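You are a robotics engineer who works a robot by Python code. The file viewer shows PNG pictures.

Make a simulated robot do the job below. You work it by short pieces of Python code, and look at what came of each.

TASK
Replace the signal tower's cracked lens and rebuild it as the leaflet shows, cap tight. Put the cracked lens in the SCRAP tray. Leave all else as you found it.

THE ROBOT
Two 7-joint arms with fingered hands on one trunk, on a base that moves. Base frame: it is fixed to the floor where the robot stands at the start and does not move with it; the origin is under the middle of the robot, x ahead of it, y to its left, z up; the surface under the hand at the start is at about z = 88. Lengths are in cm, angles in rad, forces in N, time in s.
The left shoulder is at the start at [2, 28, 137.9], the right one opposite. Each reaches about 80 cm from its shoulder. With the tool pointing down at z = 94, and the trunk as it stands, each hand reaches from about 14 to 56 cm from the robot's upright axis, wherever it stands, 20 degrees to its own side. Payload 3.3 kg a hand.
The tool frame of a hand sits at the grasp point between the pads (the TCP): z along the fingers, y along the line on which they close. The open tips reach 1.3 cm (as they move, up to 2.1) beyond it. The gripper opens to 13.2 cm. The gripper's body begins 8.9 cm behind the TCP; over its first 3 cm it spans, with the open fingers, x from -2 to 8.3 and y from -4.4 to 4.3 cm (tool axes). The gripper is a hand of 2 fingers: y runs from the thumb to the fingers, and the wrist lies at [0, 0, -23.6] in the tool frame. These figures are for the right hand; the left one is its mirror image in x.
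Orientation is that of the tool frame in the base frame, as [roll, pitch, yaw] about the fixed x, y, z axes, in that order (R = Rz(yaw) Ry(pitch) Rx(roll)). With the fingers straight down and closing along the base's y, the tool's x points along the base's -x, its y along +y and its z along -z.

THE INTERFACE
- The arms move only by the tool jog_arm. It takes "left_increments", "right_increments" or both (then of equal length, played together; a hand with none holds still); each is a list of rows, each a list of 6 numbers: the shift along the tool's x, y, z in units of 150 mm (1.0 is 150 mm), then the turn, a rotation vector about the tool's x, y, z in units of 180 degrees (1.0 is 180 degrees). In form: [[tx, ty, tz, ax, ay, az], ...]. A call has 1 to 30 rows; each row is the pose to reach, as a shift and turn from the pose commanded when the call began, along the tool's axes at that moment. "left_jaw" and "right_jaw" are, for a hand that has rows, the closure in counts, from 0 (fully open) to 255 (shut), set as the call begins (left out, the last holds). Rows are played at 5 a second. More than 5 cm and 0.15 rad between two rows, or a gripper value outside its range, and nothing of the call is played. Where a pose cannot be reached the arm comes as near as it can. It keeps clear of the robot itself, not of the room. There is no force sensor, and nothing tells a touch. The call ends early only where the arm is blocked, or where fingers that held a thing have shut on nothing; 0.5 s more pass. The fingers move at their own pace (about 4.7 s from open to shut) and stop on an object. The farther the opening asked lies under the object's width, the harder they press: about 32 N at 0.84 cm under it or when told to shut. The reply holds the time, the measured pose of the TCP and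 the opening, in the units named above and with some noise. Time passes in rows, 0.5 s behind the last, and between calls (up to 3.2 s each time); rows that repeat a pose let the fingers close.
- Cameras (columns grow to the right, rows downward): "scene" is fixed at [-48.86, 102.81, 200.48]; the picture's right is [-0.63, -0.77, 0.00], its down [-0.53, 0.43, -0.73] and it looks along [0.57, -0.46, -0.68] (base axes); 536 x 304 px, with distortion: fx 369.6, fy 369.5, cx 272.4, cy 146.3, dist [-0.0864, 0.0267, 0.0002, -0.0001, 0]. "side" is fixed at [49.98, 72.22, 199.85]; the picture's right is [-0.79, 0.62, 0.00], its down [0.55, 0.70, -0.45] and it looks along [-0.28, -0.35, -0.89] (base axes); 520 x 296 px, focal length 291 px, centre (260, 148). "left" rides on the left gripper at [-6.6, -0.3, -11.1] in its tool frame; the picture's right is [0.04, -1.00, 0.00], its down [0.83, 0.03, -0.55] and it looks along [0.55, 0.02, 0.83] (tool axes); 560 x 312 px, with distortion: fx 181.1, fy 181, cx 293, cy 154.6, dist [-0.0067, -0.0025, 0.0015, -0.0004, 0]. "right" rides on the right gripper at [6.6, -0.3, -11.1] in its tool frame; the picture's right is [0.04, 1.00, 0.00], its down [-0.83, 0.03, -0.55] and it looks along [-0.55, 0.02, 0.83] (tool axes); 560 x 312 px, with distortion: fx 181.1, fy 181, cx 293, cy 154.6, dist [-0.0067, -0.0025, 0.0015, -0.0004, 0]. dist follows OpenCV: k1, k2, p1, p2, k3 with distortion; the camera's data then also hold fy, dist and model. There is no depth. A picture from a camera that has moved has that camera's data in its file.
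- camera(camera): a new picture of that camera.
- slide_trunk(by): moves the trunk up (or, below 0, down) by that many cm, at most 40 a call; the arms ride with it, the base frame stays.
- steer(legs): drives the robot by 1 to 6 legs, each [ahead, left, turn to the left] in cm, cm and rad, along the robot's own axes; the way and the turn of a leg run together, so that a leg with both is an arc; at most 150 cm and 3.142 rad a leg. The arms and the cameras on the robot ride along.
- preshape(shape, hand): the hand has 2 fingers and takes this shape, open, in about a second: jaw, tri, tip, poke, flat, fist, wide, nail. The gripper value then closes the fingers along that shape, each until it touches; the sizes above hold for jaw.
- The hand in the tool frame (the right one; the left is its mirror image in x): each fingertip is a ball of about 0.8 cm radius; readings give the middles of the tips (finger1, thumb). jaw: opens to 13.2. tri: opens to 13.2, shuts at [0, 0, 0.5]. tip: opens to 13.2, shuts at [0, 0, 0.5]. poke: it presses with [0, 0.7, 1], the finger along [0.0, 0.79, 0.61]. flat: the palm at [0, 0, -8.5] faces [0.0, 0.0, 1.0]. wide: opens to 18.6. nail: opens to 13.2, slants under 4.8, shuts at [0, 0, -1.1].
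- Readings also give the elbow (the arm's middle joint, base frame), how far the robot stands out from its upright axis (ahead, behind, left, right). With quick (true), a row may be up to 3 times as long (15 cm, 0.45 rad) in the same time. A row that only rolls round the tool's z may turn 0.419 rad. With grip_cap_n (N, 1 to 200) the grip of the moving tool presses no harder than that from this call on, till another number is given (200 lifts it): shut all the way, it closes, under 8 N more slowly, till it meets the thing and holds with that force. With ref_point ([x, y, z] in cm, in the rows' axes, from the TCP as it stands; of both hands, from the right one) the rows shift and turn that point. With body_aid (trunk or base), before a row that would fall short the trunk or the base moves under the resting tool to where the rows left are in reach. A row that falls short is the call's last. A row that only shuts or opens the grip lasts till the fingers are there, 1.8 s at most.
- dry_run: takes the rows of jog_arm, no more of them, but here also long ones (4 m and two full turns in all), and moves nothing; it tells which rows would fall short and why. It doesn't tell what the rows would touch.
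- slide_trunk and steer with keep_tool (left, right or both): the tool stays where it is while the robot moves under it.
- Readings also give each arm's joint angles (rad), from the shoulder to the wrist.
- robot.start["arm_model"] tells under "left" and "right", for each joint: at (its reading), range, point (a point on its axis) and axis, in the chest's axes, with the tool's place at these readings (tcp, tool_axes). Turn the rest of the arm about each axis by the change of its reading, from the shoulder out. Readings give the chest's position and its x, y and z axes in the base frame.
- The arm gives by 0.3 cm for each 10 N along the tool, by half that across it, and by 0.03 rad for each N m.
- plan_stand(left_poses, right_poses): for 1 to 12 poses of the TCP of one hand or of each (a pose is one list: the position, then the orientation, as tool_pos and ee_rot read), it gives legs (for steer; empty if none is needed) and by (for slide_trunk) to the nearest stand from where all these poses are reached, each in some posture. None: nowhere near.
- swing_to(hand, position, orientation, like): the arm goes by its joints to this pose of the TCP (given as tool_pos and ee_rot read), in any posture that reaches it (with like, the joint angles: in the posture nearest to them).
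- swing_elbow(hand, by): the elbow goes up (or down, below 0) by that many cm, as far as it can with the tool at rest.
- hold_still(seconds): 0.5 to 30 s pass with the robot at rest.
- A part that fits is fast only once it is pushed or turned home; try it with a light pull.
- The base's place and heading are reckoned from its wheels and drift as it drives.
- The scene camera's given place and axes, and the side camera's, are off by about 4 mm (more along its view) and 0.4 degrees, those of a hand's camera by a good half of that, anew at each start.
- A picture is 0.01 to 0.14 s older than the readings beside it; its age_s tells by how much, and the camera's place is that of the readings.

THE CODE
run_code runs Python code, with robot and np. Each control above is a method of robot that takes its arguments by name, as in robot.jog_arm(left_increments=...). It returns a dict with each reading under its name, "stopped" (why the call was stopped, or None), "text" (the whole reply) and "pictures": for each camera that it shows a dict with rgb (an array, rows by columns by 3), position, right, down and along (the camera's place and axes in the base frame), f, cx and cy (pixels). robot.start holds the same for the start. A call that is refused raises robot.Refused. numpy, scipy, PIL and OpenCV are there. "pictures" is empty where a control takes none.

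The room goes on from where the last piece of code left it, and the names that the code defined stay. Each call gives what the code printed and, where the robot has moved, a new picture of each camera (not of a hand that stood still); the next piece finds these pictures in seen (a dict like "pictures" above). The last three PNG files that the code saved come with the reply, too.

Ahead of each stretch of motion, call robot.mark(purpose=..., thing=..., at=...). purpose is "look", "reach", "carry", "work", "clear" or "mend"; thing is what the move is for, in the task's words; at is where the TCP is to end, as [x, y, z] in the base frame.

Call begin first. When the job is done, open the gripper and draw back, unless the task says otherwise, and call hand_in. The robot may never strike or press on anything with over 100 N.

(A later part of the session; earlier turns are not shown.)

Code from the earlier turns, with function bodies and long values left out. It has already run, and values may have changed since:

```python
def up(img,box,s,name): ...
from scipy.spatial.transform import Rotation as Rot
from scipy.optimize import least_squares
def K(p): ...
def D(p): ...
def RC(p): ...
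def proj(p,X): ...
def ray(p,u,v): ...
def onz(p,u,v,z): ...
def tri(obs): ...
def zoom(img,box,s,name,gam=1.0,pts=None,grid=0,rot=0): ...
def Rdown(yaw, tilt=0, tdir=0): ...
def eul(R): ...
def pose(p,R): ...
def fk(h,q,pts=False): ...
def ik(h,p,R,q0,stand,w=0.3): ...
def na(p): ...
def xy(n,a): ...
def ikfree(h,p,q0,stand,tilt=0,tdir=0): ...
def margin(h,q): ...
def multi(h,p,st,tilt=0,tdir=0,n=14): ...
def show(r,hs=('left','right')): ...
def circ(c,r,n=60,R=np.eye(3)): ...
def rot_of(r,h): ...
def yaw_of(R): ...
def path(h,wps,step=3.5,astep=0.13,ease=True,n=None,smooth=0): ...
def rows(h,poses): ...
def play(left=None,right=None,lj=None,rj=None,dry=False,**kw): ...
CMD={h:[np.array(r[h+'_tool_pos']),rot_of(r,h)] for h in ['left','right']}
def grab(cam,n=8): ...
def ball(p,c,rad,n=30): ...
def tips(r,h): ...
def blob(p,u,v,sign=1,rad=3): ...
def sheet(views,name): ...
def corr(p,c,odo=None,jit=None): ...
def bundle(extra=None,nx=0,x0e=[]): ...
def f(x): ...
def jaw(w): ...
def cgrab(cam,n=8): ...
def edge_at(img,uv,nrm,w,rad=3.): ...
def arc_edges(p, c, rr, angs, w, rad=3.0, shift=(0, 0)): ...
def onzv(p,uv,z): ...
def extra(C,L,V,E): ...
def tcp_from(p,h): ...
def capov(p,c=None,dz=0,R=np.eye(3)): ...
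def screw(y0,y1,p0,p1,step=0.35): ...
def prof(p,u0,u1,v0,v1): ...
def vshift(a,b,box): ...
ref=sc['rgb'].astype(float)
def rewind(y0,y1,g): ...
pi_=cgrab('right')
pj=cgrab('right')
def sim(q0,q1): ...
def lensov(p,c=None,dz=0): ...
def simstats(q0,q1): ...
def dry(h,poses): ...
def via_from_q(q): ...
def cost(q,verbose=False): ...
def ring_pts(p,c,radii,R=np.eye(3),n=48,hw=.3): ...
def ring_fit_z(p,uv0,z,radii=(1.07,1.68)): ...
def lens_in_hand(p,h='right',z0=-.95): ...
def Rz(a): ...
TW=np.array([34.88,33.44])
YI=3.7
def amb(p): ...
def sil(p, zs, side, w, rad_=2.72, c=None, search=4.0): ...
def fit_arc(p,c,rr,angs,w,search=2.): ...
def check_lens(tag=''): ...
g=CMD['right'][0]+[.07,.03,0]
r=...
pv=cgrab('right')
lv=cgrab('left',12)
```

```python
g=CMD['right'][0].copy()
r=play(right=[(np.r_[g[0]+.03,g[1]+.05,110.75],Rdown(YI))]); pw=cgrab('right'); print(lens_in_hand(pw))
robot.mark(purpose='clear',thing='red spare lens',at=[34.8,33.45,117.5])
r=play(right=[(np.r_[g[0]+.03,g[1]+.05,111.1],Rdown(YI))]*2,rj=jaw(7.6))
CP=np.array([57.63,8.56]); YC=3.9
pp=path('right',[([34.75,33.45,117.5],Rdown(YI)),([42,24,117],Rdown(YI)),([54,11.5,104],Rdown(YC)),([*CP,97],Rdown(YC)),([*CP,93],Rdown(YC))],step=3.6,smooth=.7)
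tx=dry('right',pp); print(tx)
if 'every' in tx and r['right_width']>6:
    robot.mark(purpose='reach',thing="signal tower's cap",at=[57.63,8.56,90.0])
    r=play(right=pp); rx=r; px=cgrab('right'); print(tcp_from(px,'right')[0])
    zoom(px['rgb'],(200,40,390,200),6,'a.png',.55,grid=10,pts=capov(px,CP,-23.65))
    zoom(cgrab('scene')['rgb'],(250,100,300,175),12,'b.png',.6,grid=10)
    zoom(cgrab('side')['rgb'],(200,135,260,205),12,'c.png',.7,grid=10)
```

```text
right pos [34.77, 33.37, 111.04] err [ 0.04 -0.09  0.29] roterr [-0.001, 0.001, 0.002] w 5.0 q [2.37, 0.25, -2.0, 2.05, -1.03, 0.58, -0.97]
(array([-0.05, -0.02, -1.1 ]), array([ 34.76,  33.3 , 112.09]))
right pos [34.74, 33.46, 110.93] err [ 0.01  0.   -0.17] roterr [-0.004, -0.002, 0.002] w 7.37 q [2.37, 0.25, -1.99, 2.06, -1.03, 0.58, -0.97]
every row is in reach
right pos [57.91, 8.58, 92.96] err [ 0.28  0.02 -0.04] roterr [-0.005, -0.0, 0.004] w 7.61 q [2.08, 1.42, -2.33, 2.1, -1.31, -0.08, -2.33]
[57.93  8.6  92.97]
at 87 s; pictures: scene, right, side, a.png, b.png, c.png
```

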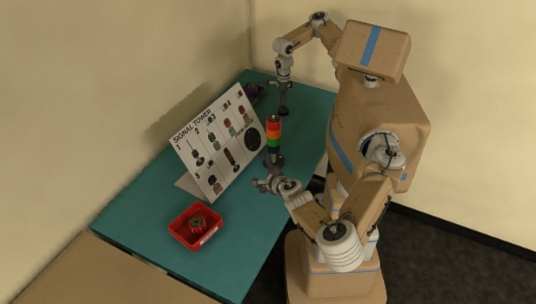

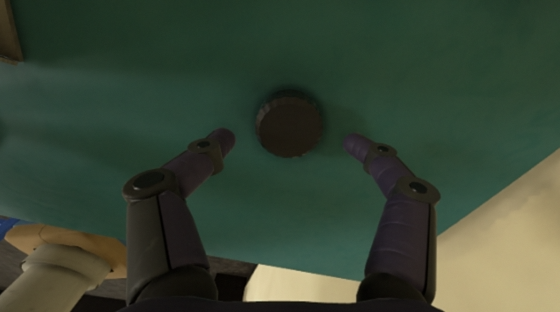

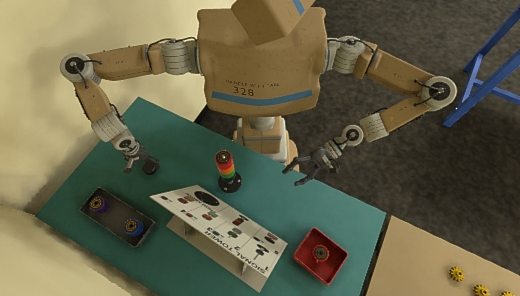

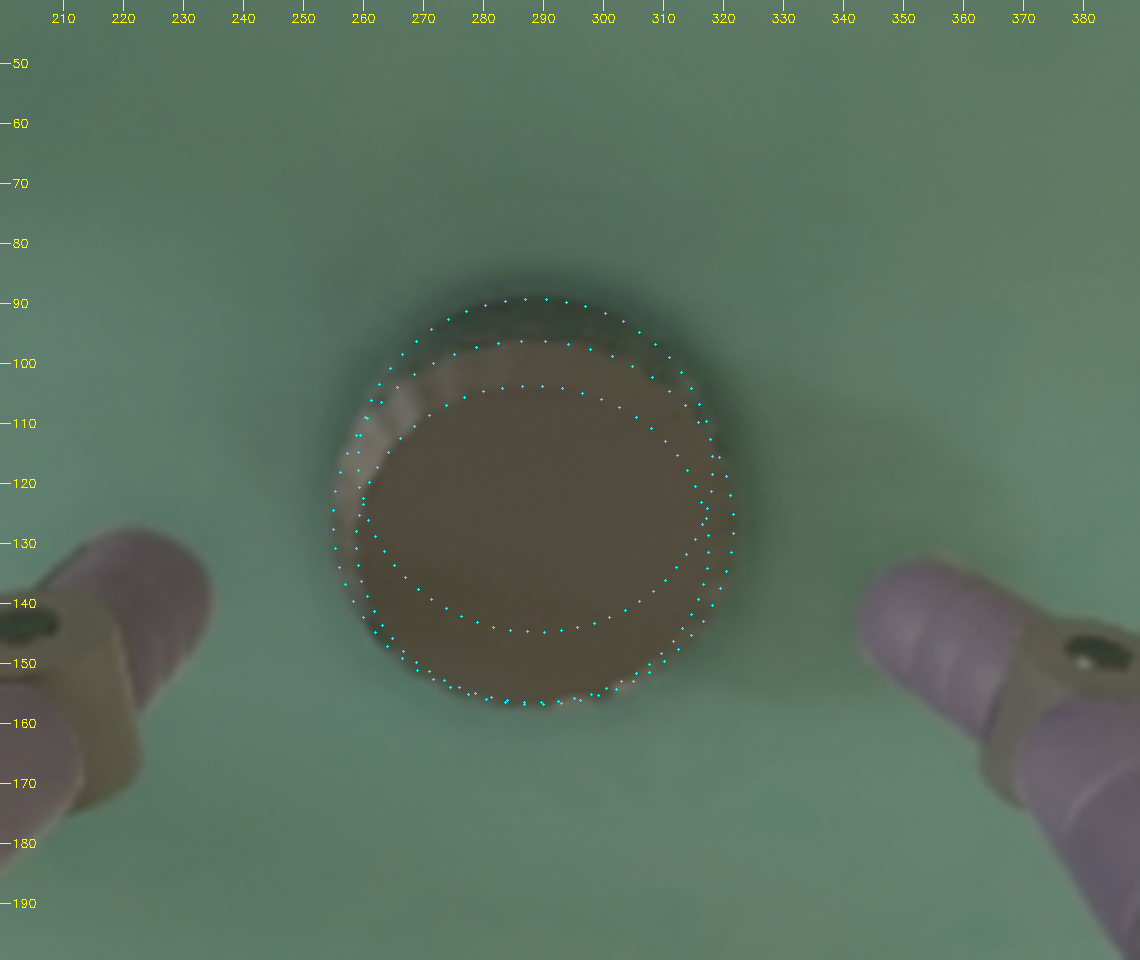

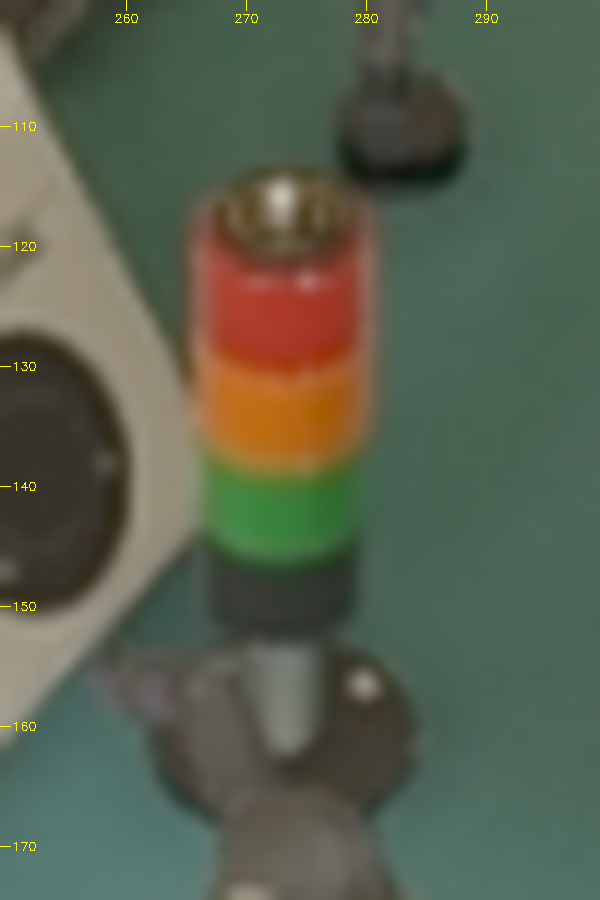

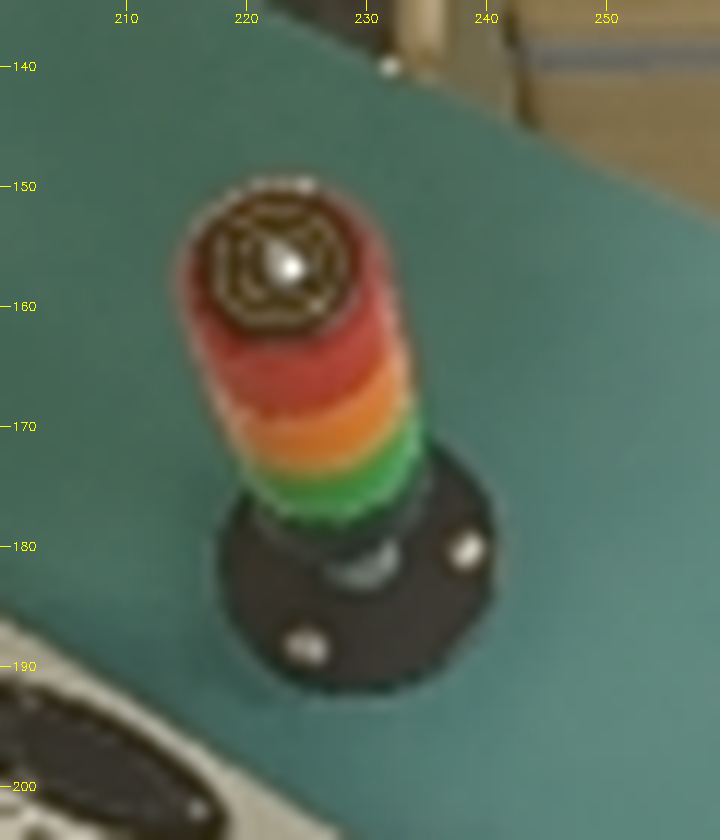

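```python
def cap_in_hand(p,w=(-1,1,0)):
    t,R=tcp_from(p,'right'); 
    e=arc_edges(p,t+[0,0,.85],2.34,np.arange(140,221,8),w,3.5); e2=arc_edges(p,t+[0,0,.33],2.74,np.r_[np.arange(108,126,6),np.arange(235,253,6)],w,3.5)
    def f(x): return np.r_[np.linalg.norm(onzv(p,e,t[2]+.85)[0][:,:2]-x,axis=1)-2.34,np.linalg.norm(onzv(p,e2,t[2]+.33)[0][:,:2]-x,axis=1)-2.74]
    s=least_squares(f,t[:2],loss='soft_l1',f_scale=.03); return R.T@(np.r_[s.x,t[2]+.85]-t),np.vstack([e,e2])[:,:2]
r=play(right=path('right',[([57.38,8.53,90.03],Rdown(YC))],n=3,ease=False),rj=jaw(6.8)); py=cgrab('right'); print(tcp_from(py,'right')[0])
c_,e_=cap_in_hand(py); print('now',c_,'reference',cap_in_hand(pi_)[0],cap_in_hand(pj)[0])
zoom(py['rgb'],(200,40,390,200),6,'a.png',.55,grid=10,pts=e_)
```

```text
right pos [57.62, 8.52, 89.94] err [ 0.24 -0.01 -0.09] roterr [-0.004, -0.001, 0.002] w 6.73 q [1.94, 1.41, -2.32, 2.08, -1.2, -0.14, -2.35]
[57.51  8.56 90.02]
now [ 0.14  0.01 -0.85] reference [ 0.01 -0.07 -0.85] [-0.04 -0.   -0.85]
at 89 s; pictures: scene, right, side, a.png
```

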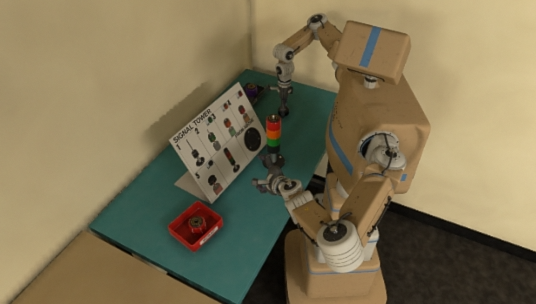

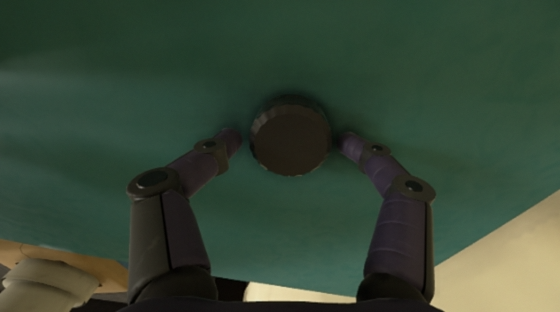

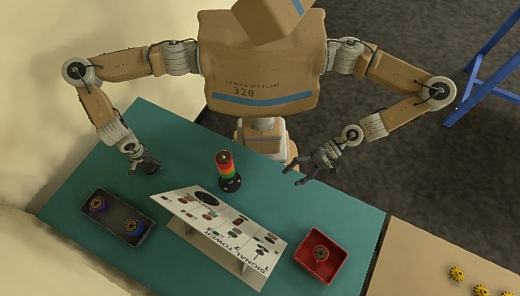

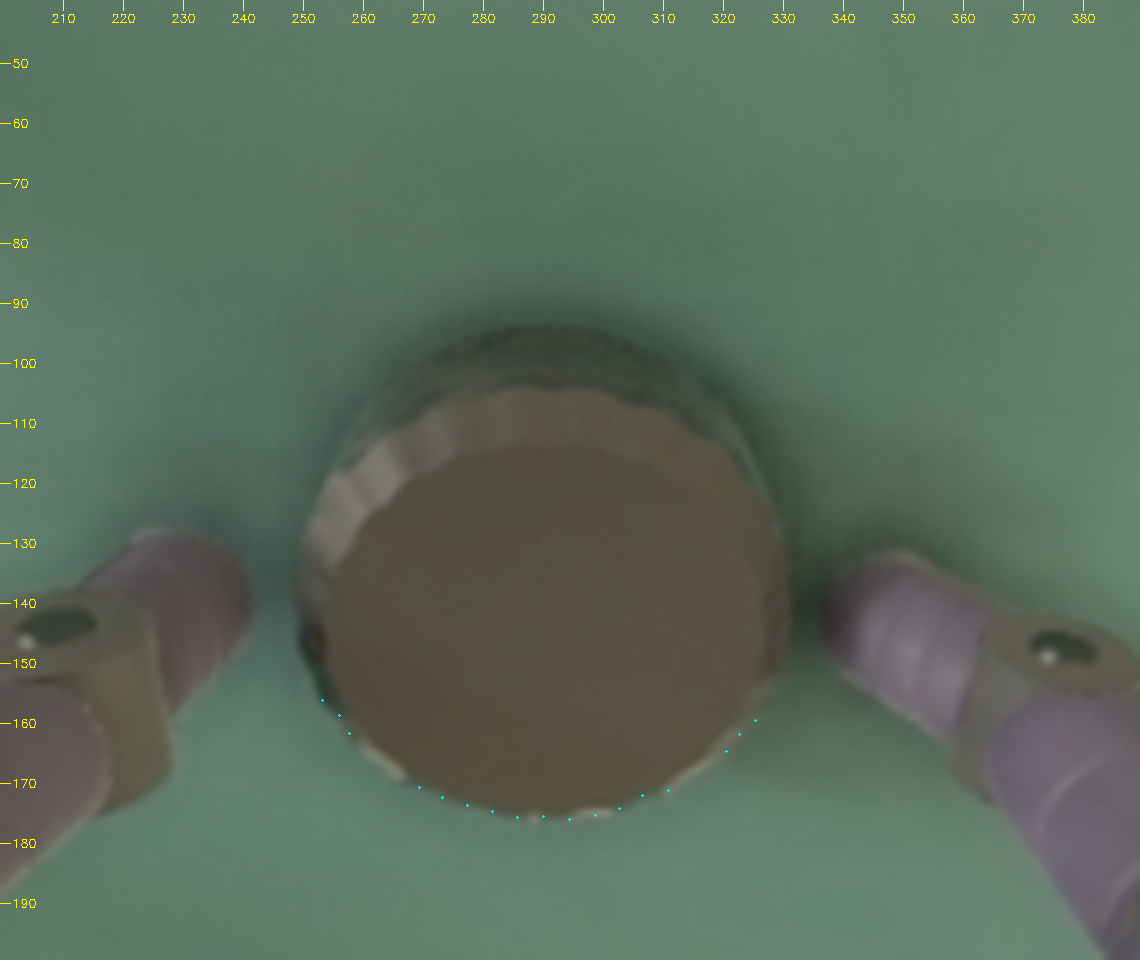

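```python
g=CMD['right'][0]+[.13,.12,.02]
r=play(right=[(g,Rdown(YC))]*3,rj=255,grip_cap_n=200); pz=cgrab('right'); print(cap_in_hand(pz)[0],r['right_fingertips'])
YS=5.6
pp=path('right',[(g+[0,0,6],Rdown(YC)),([54,11.5,105],Rdown(4.15)),([42,24,118],Rdown(5.1)),([36.5,31,117.6],Rdown(YS)),([34.7,33.3,116.3],Rdown(YS))],step=3.6,smooth=.7)
tx=dry('right',pp); print(tx)
if 'every' in tx and 4.4<r['right_width']<5.3:
    robot.mark(purpose='carry',thing="signal tower's cap (onto the tower)",at=[34.85,33.43,114.0])
    r=play(right=pp); rz=r; pz=cgrab('right'); lz=cgrab('left',12); print(tcp_from(pz,'right')[0])
    zoom(pz['rgb'],(200,30,390,200),6,'a.png',.55,grid=10,pts=lensov(pz)); zoom(lz['rgb'],(290,120,460,190),8,'b.png',.6,grid=10)
```

```text
right pos [57.67, 8.64, 89.96] err [ 0.16 -0.01 -0.09] roterr [-0.004, -0.001, 0.002] w 5.14 q [1.94, 1.4, -2.32, 2.07, -1.2, -0.13, -2.35]
[-0.08  0.01 -0.85] [[-0.05, 3.37, 0.53], [-0.03, -3.25, 0.37]]
every row is in reach
right pos [34.82, 33.44, 116.01] err [ 0.12  0.14 -0.29] roterr [-0.001, 0.001, -0.0] w 4.99 q [2.52, 0.25, -2.01, 1.98, -1.01, 0.76, -2.92]
[ 34.89  33.56 116.18]
at 94 s; pictures: scene, right, side, a.png, b.png
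```

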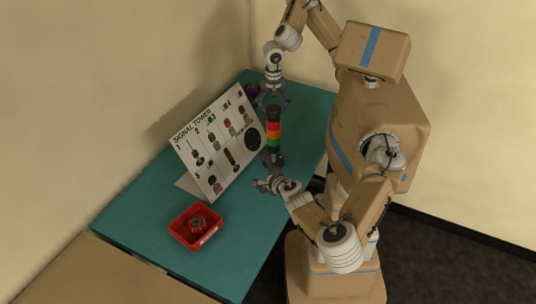

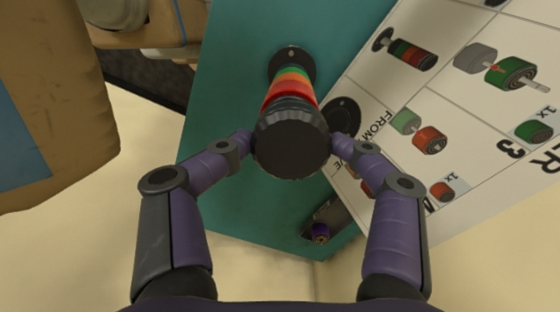

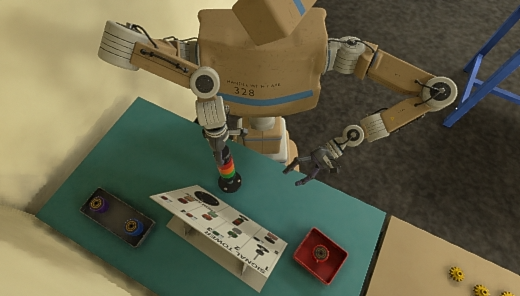

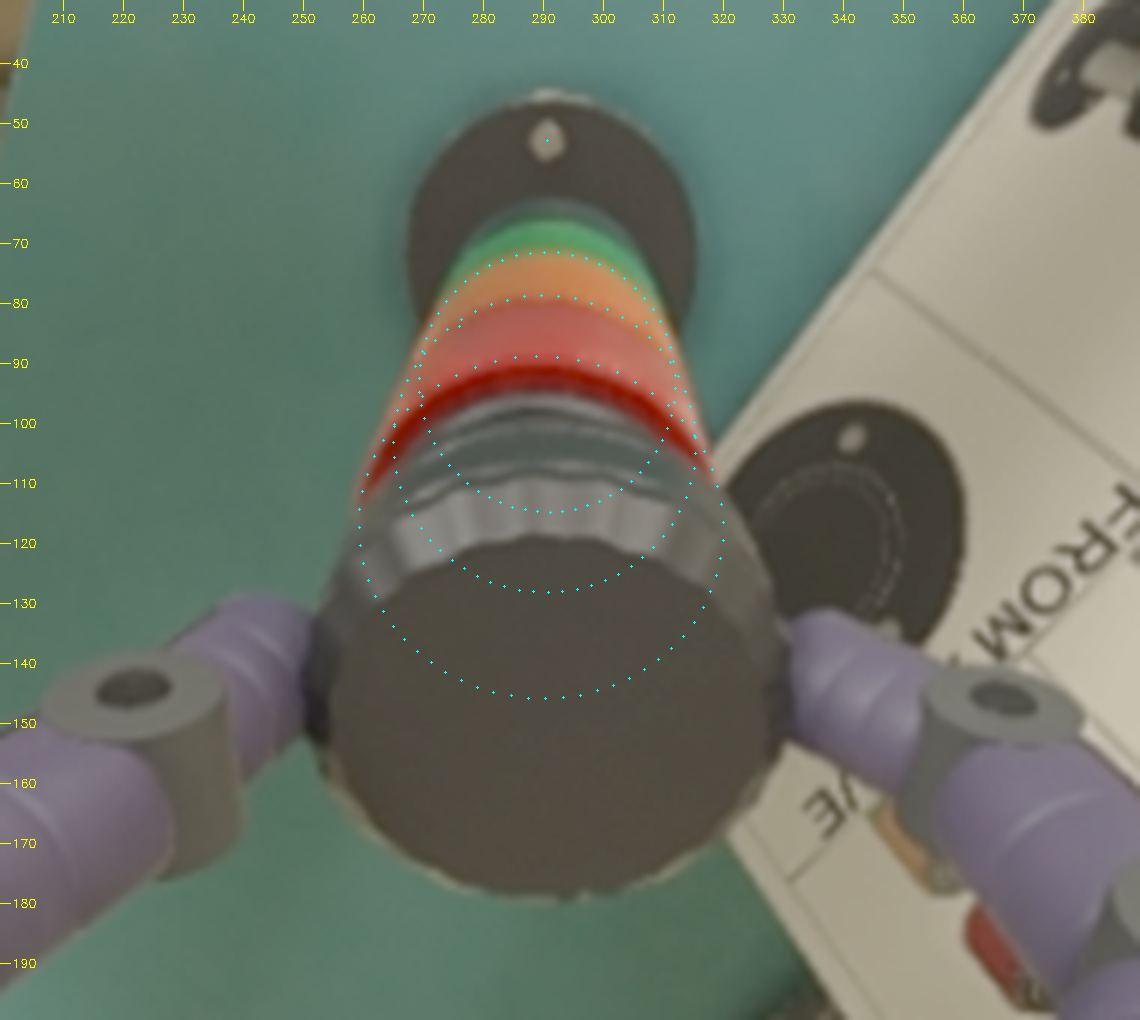

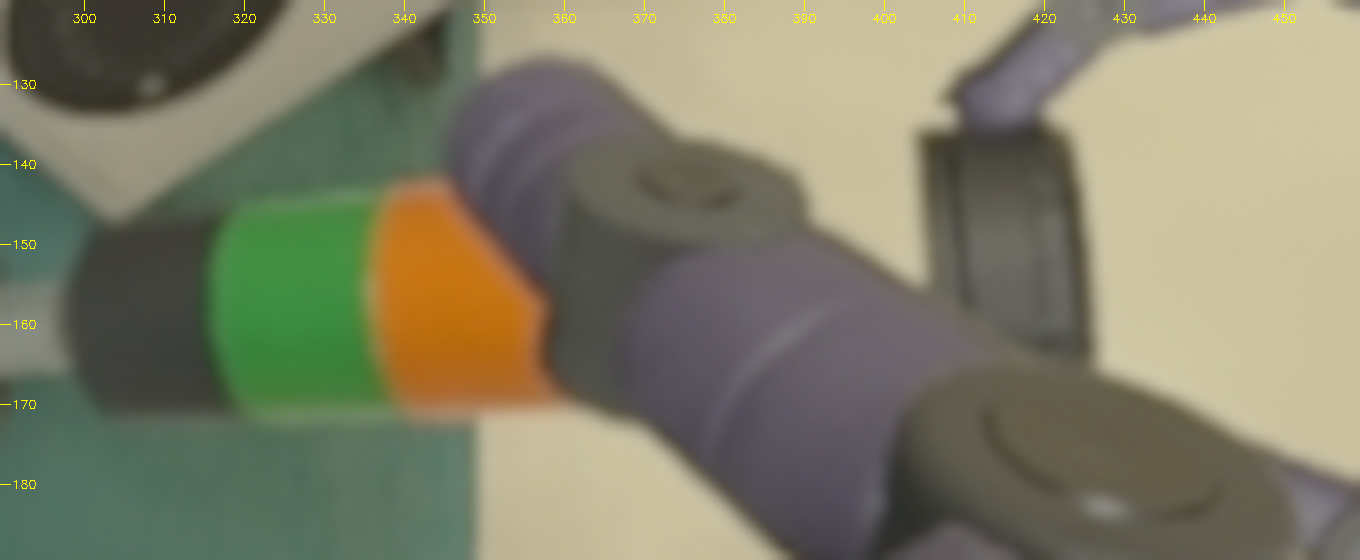

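```python
g=CMD['right'][0]+[-.06,-.07,0]
r=play(right=[(np.r_[g[:2],z],Rdown(YS)) for z in (115.7,115.1,114.6,114.2,113.9)]); rA=r
pA=cgrab('right'); sA_=cgrab('scene'); print(tcp_from(pA,'right')[0],vshift(pz['img'],pA['img'],(265,105,315,125)),vshift(ref,sA_['img'],(268,107,279,113)))
zoom(pA['rgb'],(200,30,390,200),6,'a.png',.55,grid=10,pts=lensov(pA)); zoom(sA_['rgb'],(245,80,305,175),10,'b.png',.6,grid=10)
```

```text
right pos [34.68, 33.39, 113.75] err [ 0.04  0.16 -0.15] roterr [-0.001, 0.001, 0.001] w 5.0 q [2.47, 0.25, -2.01, 2.03, -0.99, 0.68, -2.88]
[ 34.65  33.43 113.73] [ 0.58 -0.06] [-0.37 -0.93]
at 96 s; pictures: scene, right, side, a.png, b.png
```

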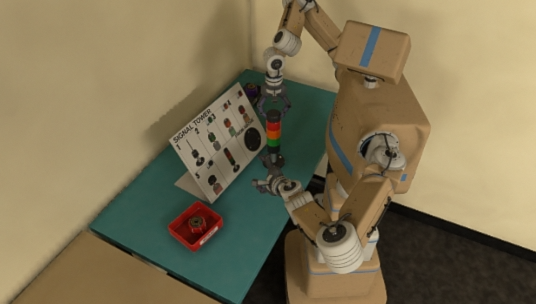

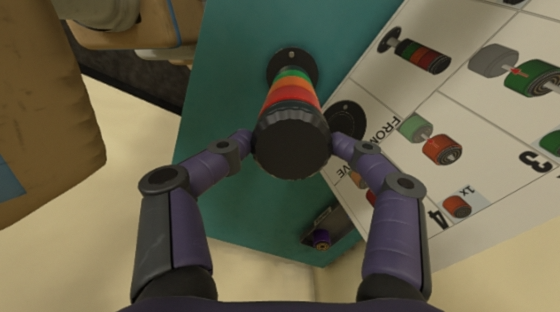

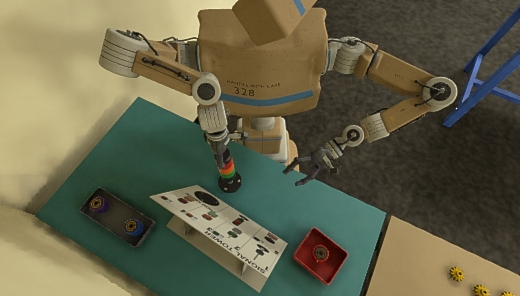

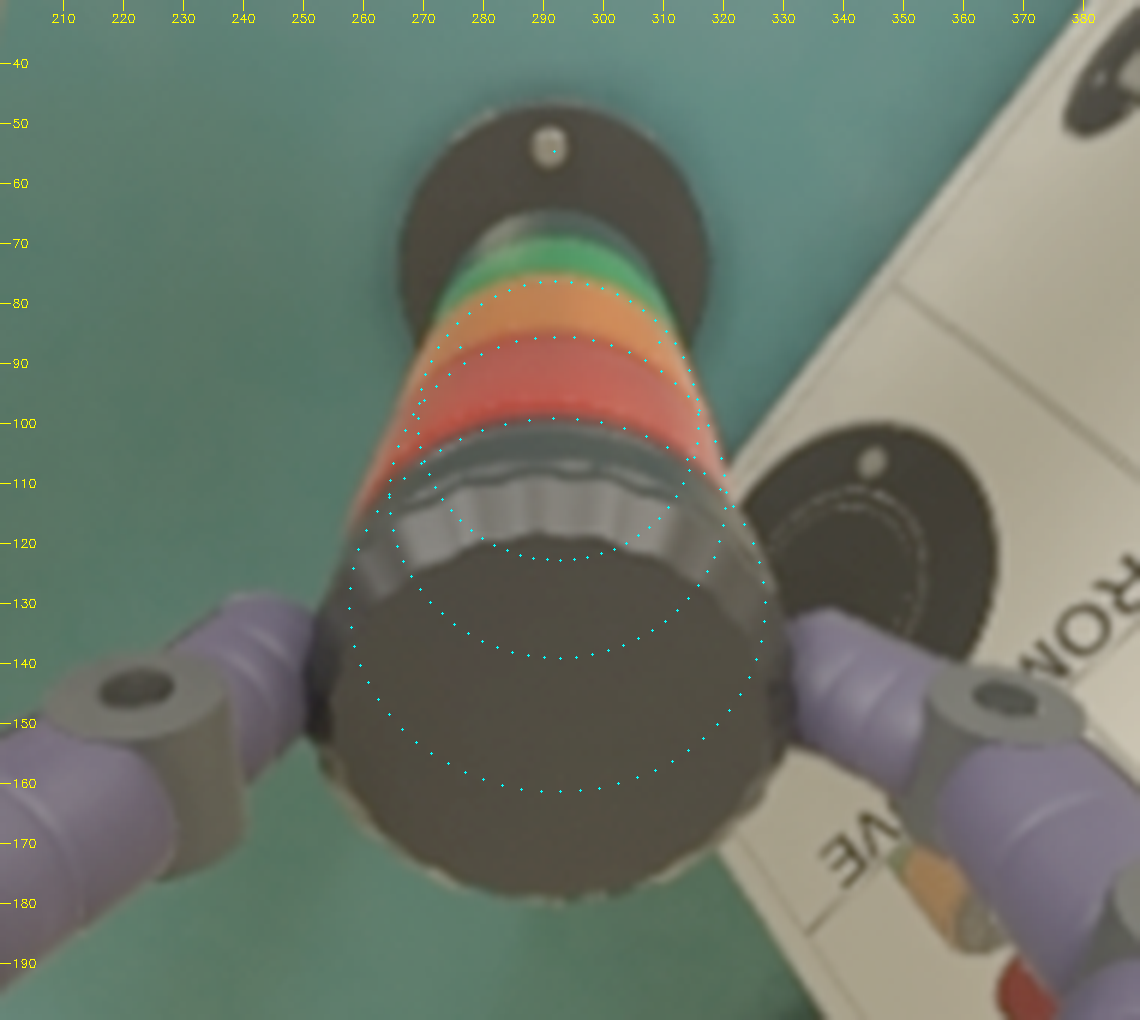

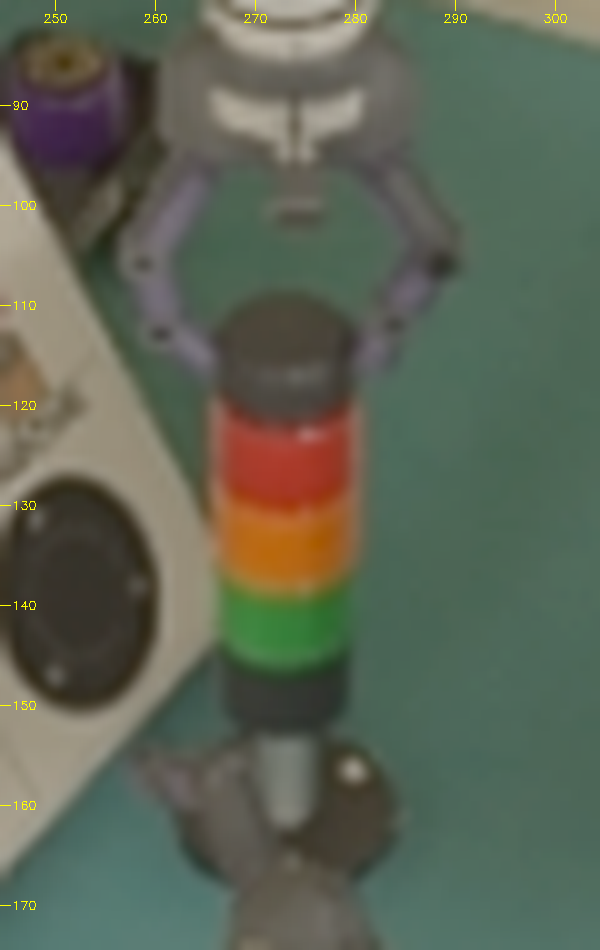

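```python
robot.mark(purpose='work',thing="signal tower's cap (screw tight)",at=[34.85,33.43,113.5])
AX=np.array([34.76,33.33])
def screw2(y0,y1,z0,z1,ex=0.,step=.39):
    n=int(np.ceil(abs(y1-y0)/step)); out=[]
    for t in np.arange(1,n+1)/n:
        R=Rdown(y0+(y1-y0)*t); out.append((np.r_[AX,z0+(z1-z0)*t]+ex*R[:,0],R))
    return out
def status(tag):
    p=cgrab('right'); s_=cgrab('scene',10); print(tag,'tcp',tcp_from(p,'right')[0],'cap top px',vshift(ref,s_['img'],(268,107,279,113)))
    zoom(p['rgb'],(200,30,390,200),6,'a.png',.55,grid=10,pts=capov(p)); zoom(s_['rgb'],(245,80,305,175),10,'b.png',.6,grid=10); return p,s_
g=CMD['right'][0].copy()
r=play(right=[(np.r_[g[0]+.02,g[1]+.05,113.7],Rdown(YS-.1))]+screw2(YS-.1,-.2,113.65,113.55,.1)); pB,sB_=status('stroke 1')
```

```text
right pos [34.79, 33.44, 113.54] err [ 0.13  0.09 -0.01] roterr [-0.003, -0.003, -0.003] w 5.01 q [2.33, 0.29, -1.83, 2.0, -1.22, 0.63, 2.87]
stroke 1 tcp [ 34.74  33.5  113.55] cap top px [-0.31 -0.71]
at 99 s; pictures: scene, right, side, a.png, b.png
```

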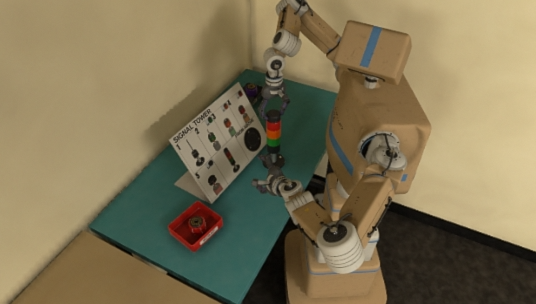

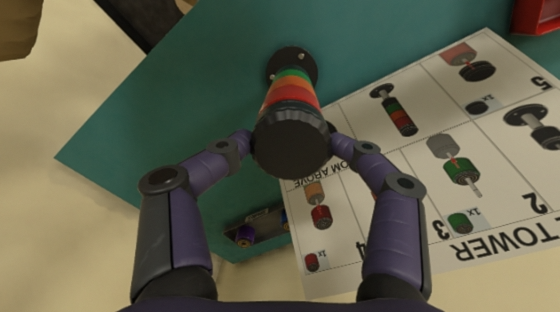

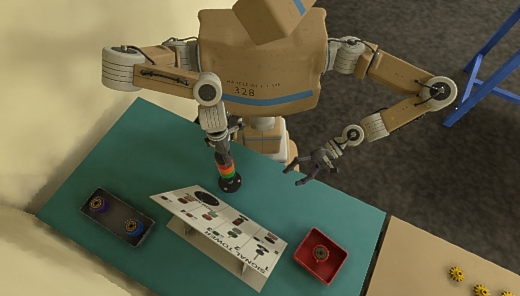

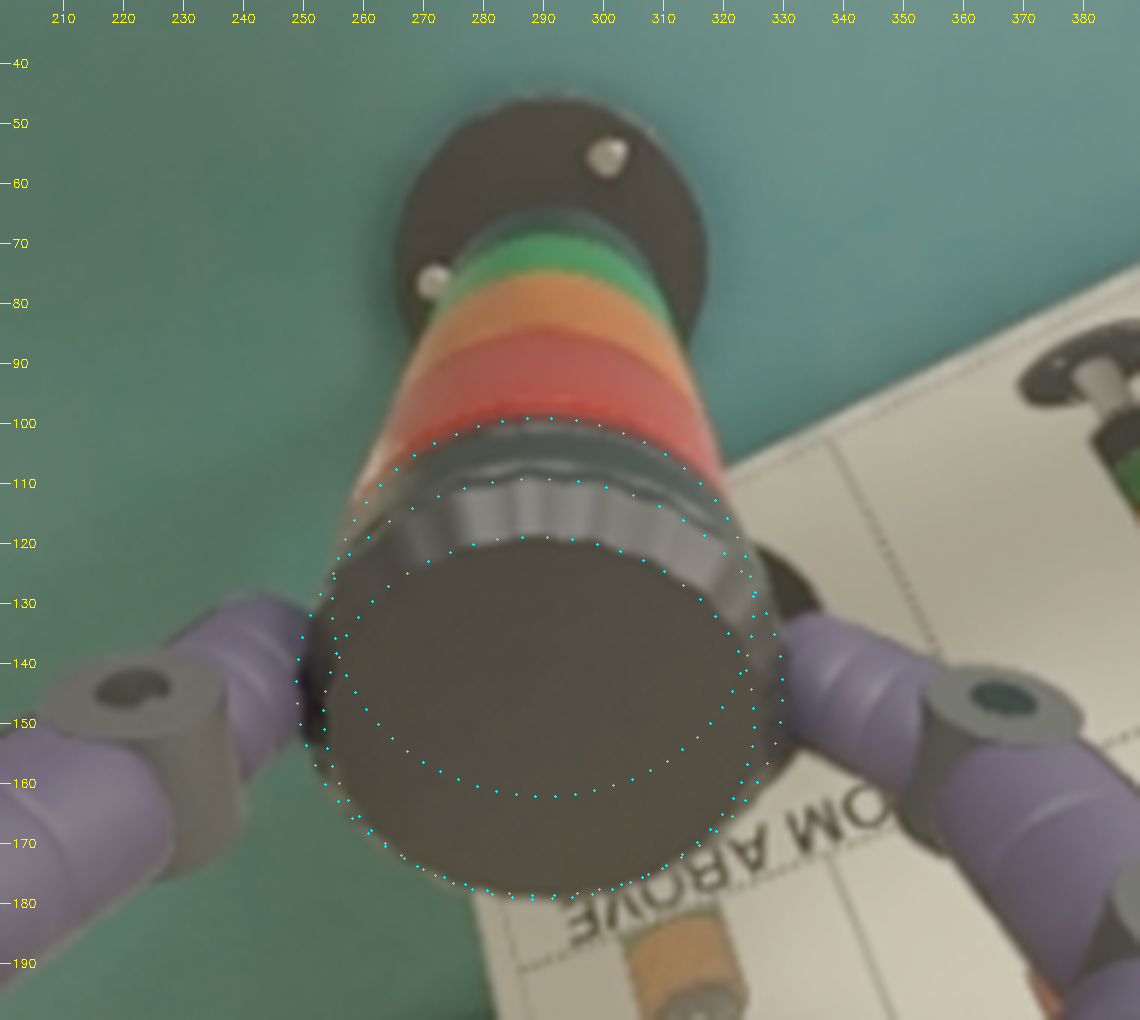

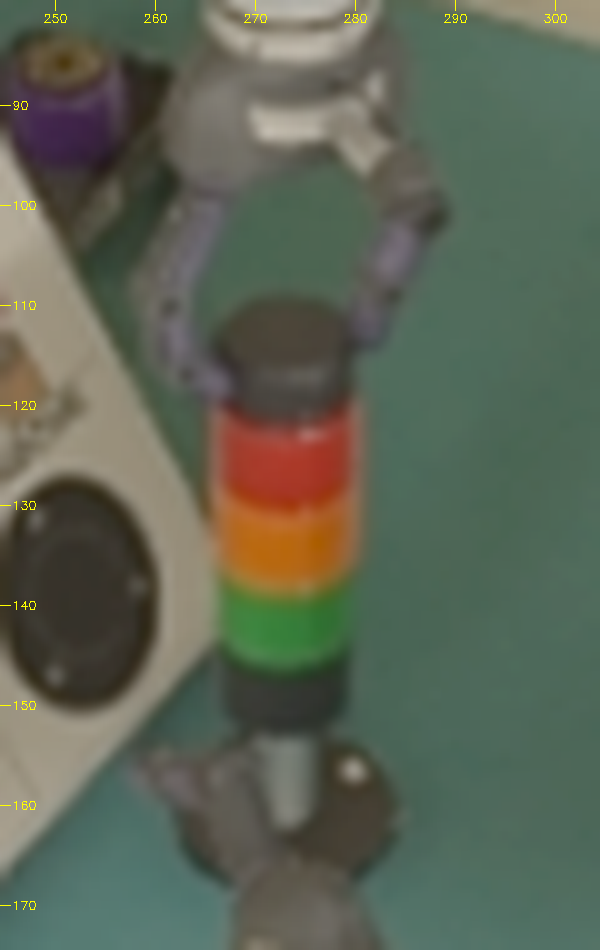

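```python
AX=np.array([34.76,33.36])
r=rewind(-.2,5.65,[*AX,113.8]); pC,_=status('regrip')
r=play(right=screw2(5.65,-.2,113.75,113.6)); pD,sD=status('stroke 2')
```

```text
right pos [35.01, 33.51, 113.79] err [ 0.25  0.15 -0.01] roterr [-0.005, 0.001, 0.005] w 7.14 q [2.61, 0.18, -2.22, 2.04, -0.74, 0.73, -2.88]
right pos [34.9, 33.46, 113.7] err [ 0.14  0.1  -0.1 ] roterr [-0.004, -0.001, -0.002] w 4.85 q [2.61, 0.18, -2.22, 2.04, -0.74, 0.72, -2.88]
regrip tcp [ 34.87  33.34 113.66] cap top px [-0.24 -0.65]
right pos [34.77, 33.43, 113.52] err [ 0.01  0.07 -0.08] roterr [-0.003, 0.001, -0.001] w 4.83 q [2.31, 0.29, -1.81, 2.0, -1.24, 0.62, 2.86]
stroke 2 tcp [ 34.83  33.44 113.5 ] cap top px [-0.41 -0.49]
at 108 s; pictures: scene, side, a.png, b.png
```

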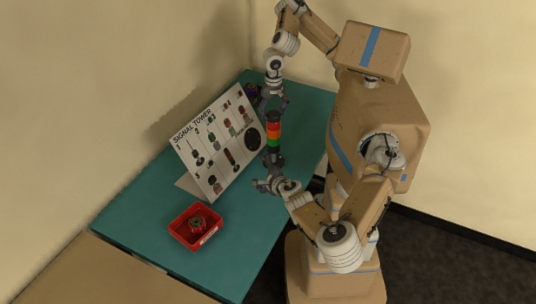

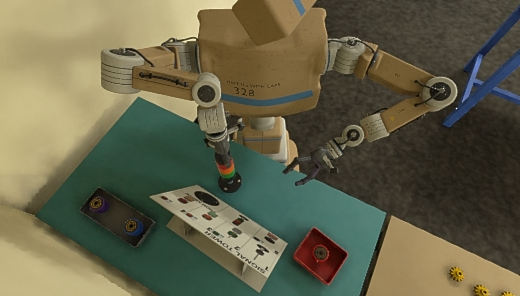

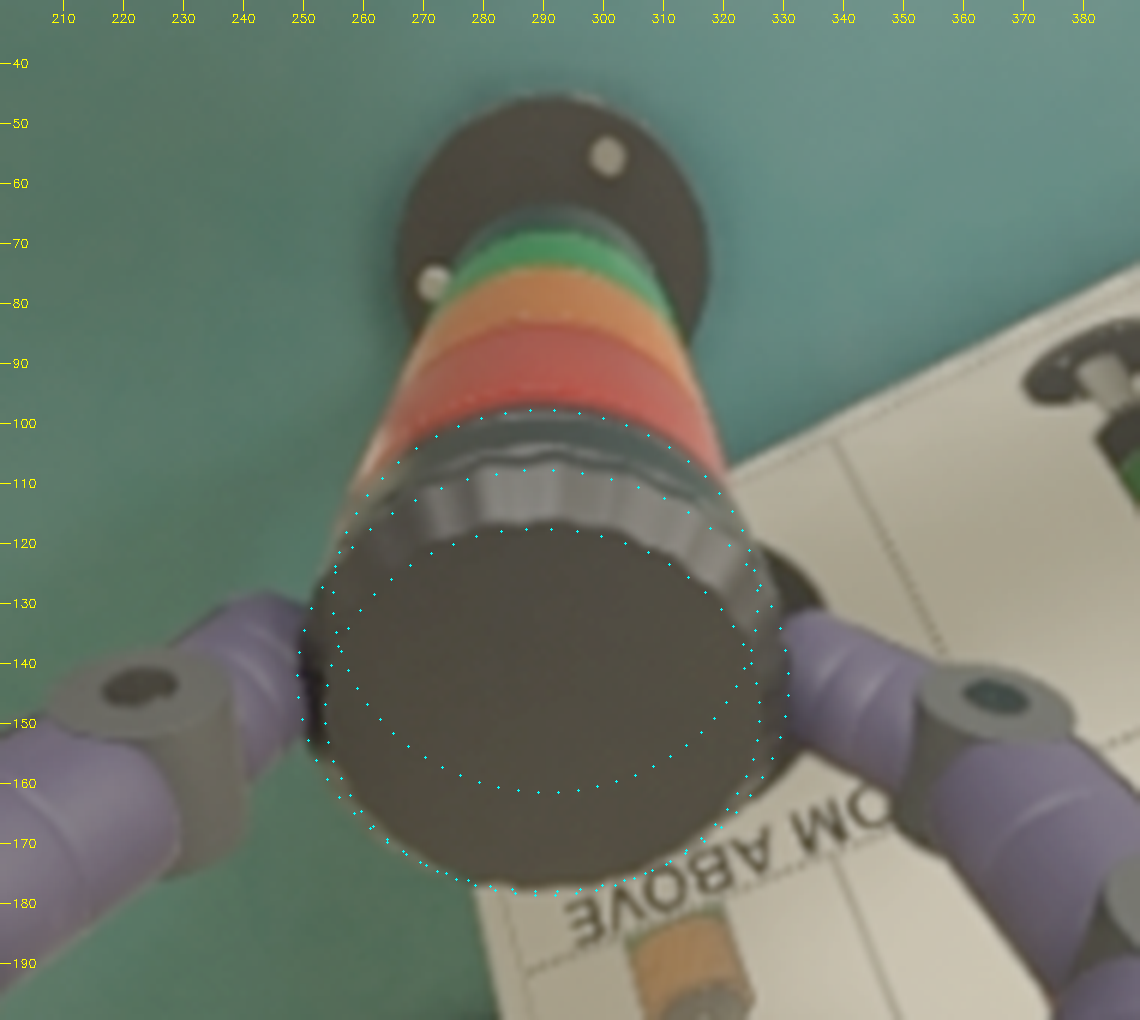

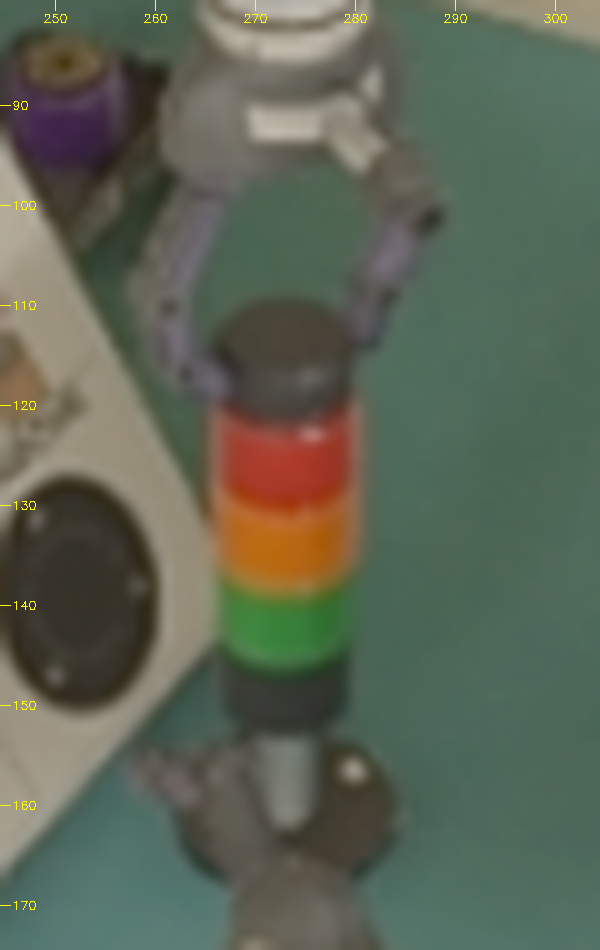

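```python
def lag(r): return Rot.from_matrix(rot_of(r,'right')@CMD['right'][1].T).as_rotvec()[2]
r=rewind(-.2,5.65,[*AX,113.7]); pE,_=status('regrip')
r=play(right=screw2(5.65,.5,113.65,113.52)); print('lag',lag(r))
if lag(r)<.012:
    r=play(right=screw2(.5,-.2,113.52,113.5,step=.25)); print('lag',lag(r))
pF,sF=status('stroke 3')
```

```text
right pos [34.75, 33.46, 113.56] err [-0.01  0.1  -0.14] roterr [-0.0, 0.003, 0.003] w 7.17 q [2.62, 0.17, -2.23, 2.05, -0.72, 0.72, -2.88]
right pos [34.73, 33.32, 113.59] err [-0.03 -0.04 -0.11] roterr [-0.001, -0.006, -0.0] w 4.9 q [2.62, 0.17, -2.22, 2.05, -0.72, 0.72, -2.87]
regrip tcp [ 34.85  33.4  113.71] cap top px [-0.5  -0.43]
right pos [34.94, 33.42, 113.54] err [0.18 0.06 0.02] roterr [-0.002, -0.001, 0.003] w 4.85 q [2.33, 0.29, -1.84, 2.01, -1.22, 0.63, 2.16]
lag 0.0025926521375066046
right pos [34.86, 33.4, 113.47] err [ 0.1   0.04 -0.03] roterr [-0.0, 0.001, 0.001] w 4.85 q [2.31, 0.29, -1.82, 2.0, -1.24, 0.62, 2.86]
lag 0.0014076425785300003
stroke 3 tcp [ 34.92  33.46 113.57] cap top px [-0.01 -0.28]
at 119 s; pictures: scene, side, a.png, b.png
```

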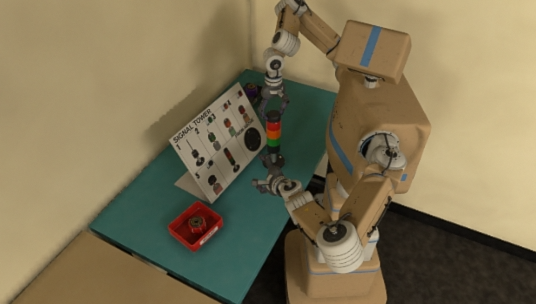

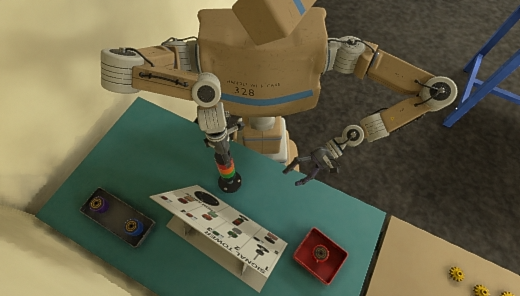

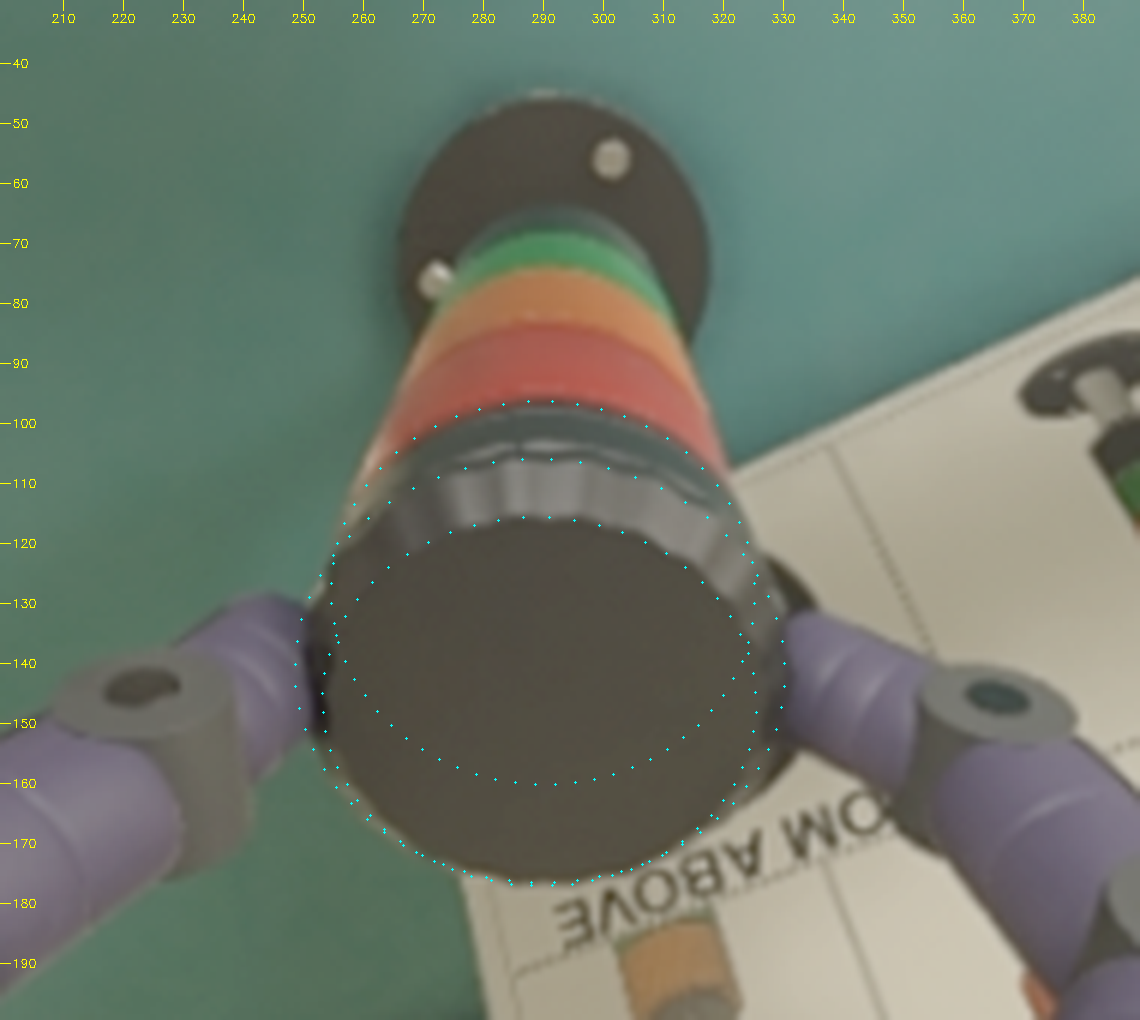

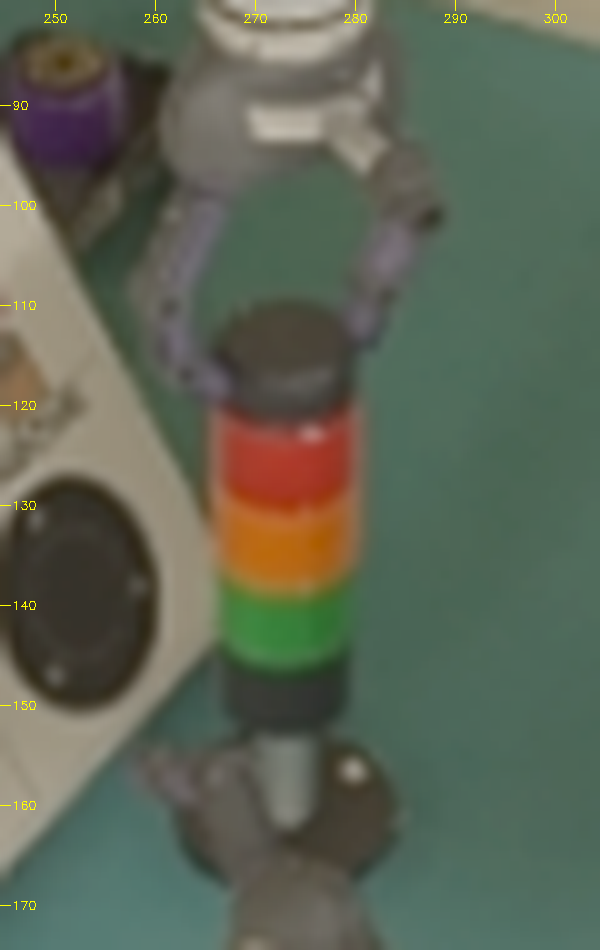

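```python
r=rewind(-.2,2.7,[*AX,113.58]); pG,_=status('regrip'); y=2.7; hist=[(y,pG)]
for y1 in (1.8,1.45,1.1,.75,.4,.05):
    r=play(right=screw2(y,y1,113.55,113.55,step=.25)); y=y1; p=cgrab('right',5); hist.append((y,p)); print(y,'lag',round(lag(r),4),r['right_fingertips'])
    if lag(r)>.015 or r['stopped']: break
pH,sH=status('stroke 4')
```

```text
right pos [35.03, 33.41, 113.5] err [ 0.27  0.05 -0.08] roterr [-0.004, -0.003, -0.0] w 7.12 q [2.49, 0.24, -2.06, 2.03, -0.95, 0.69, 0.02]
right pos [35.02, 33.48, 113.37] err [ 0.26  0.12 -0.21] roterr [-0.001, 0.003, -0.004] w 4.91 q [2.49, 0.24, -2.06, 2.04, -0.95, 0.68, 0.02]
regrip tcp [ 35.05  33.34 113.44] cap top px [-0.18 -0.23]
right pos [34.87, 33.11, 113.36] err [ 0.11 -0.25 -0.19] roterr [-0.002, -0.003, 0.004] w 4.89 q [2.43, 0.26, -1.97, 2.03, -1.05, 0.66, 0.9]
1.8 lag 0.0036 [[0.06, 3.18, 0.5], [-0.05, -3.19, 0.45]]
right pos [34.91, 33.2, 113.39] err [ 0.15 -0.16 -0.16] roterr [-0.004, -0.003, 0.002] w 4.89 q [2.41, 0.26, -1.95, 2.02, -1.08, 0.66, 1.25]
1.45 lag 0.0016 [[0.06, 3.18, 0.5], [-0.05, -3.19, 0.45]]
right pos [34.84, 33.32, 113.45] err [ 0.08 -0.04 -0.1 ] roterr [-0.007, 0.004, 0.005] w 4.89 q [2.38, 0.27, -1.91, 2.02, -1.13, 0.65, 1.58]
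1.1 lag 0.0046 [[0.03, 3.35, 0.52], [-0.05, -3.19, 0.45]]
right pos [34.68, 33.2, 113.42] err [-0.08 -0.16 -0.13] roterr [-0.006, 0.004, 0.008] w 4.89 q [2.36, 0.28, -1.89, 2.02, -1.15, 0.64, 1.92]
0.75 lag 0.0076 [[0.04, 3.09, 0.47], [-0.05, -3.19, 0.45]]
right pos [34.7, 33.45, 113.35] err [-0.06  0.09 -0.2 ] roterr [0.003, 0.001, 0.01] w 4.88 q [2.35, 0.28, -1.87, 2.02, -1.17, 0.63, 2.28]
0.4 lag 0.0096 [[-0.01, 3.31, 0.46], [-0.05, -3.19, 0.45]]
right pos [34.86, 33.5, 113.41] err [ 0.1   0.14 -0.14] roterr [-0.001, 0.008, 0.017] w 4.87 q [2.32, 0.3, -1.83, 2.01, -1.22, 0.62, 2.6]
0.05 lag 0.0166 [[0.01, 3.22, 0.47], [-0.05, -3.19, 0.45]]
stroke 4 tcp [ 34.77  33.46 113.38] cap top px [-0.1  -0.19]
at 129 s; pictures: scene, right, side, a.png, b.png
```

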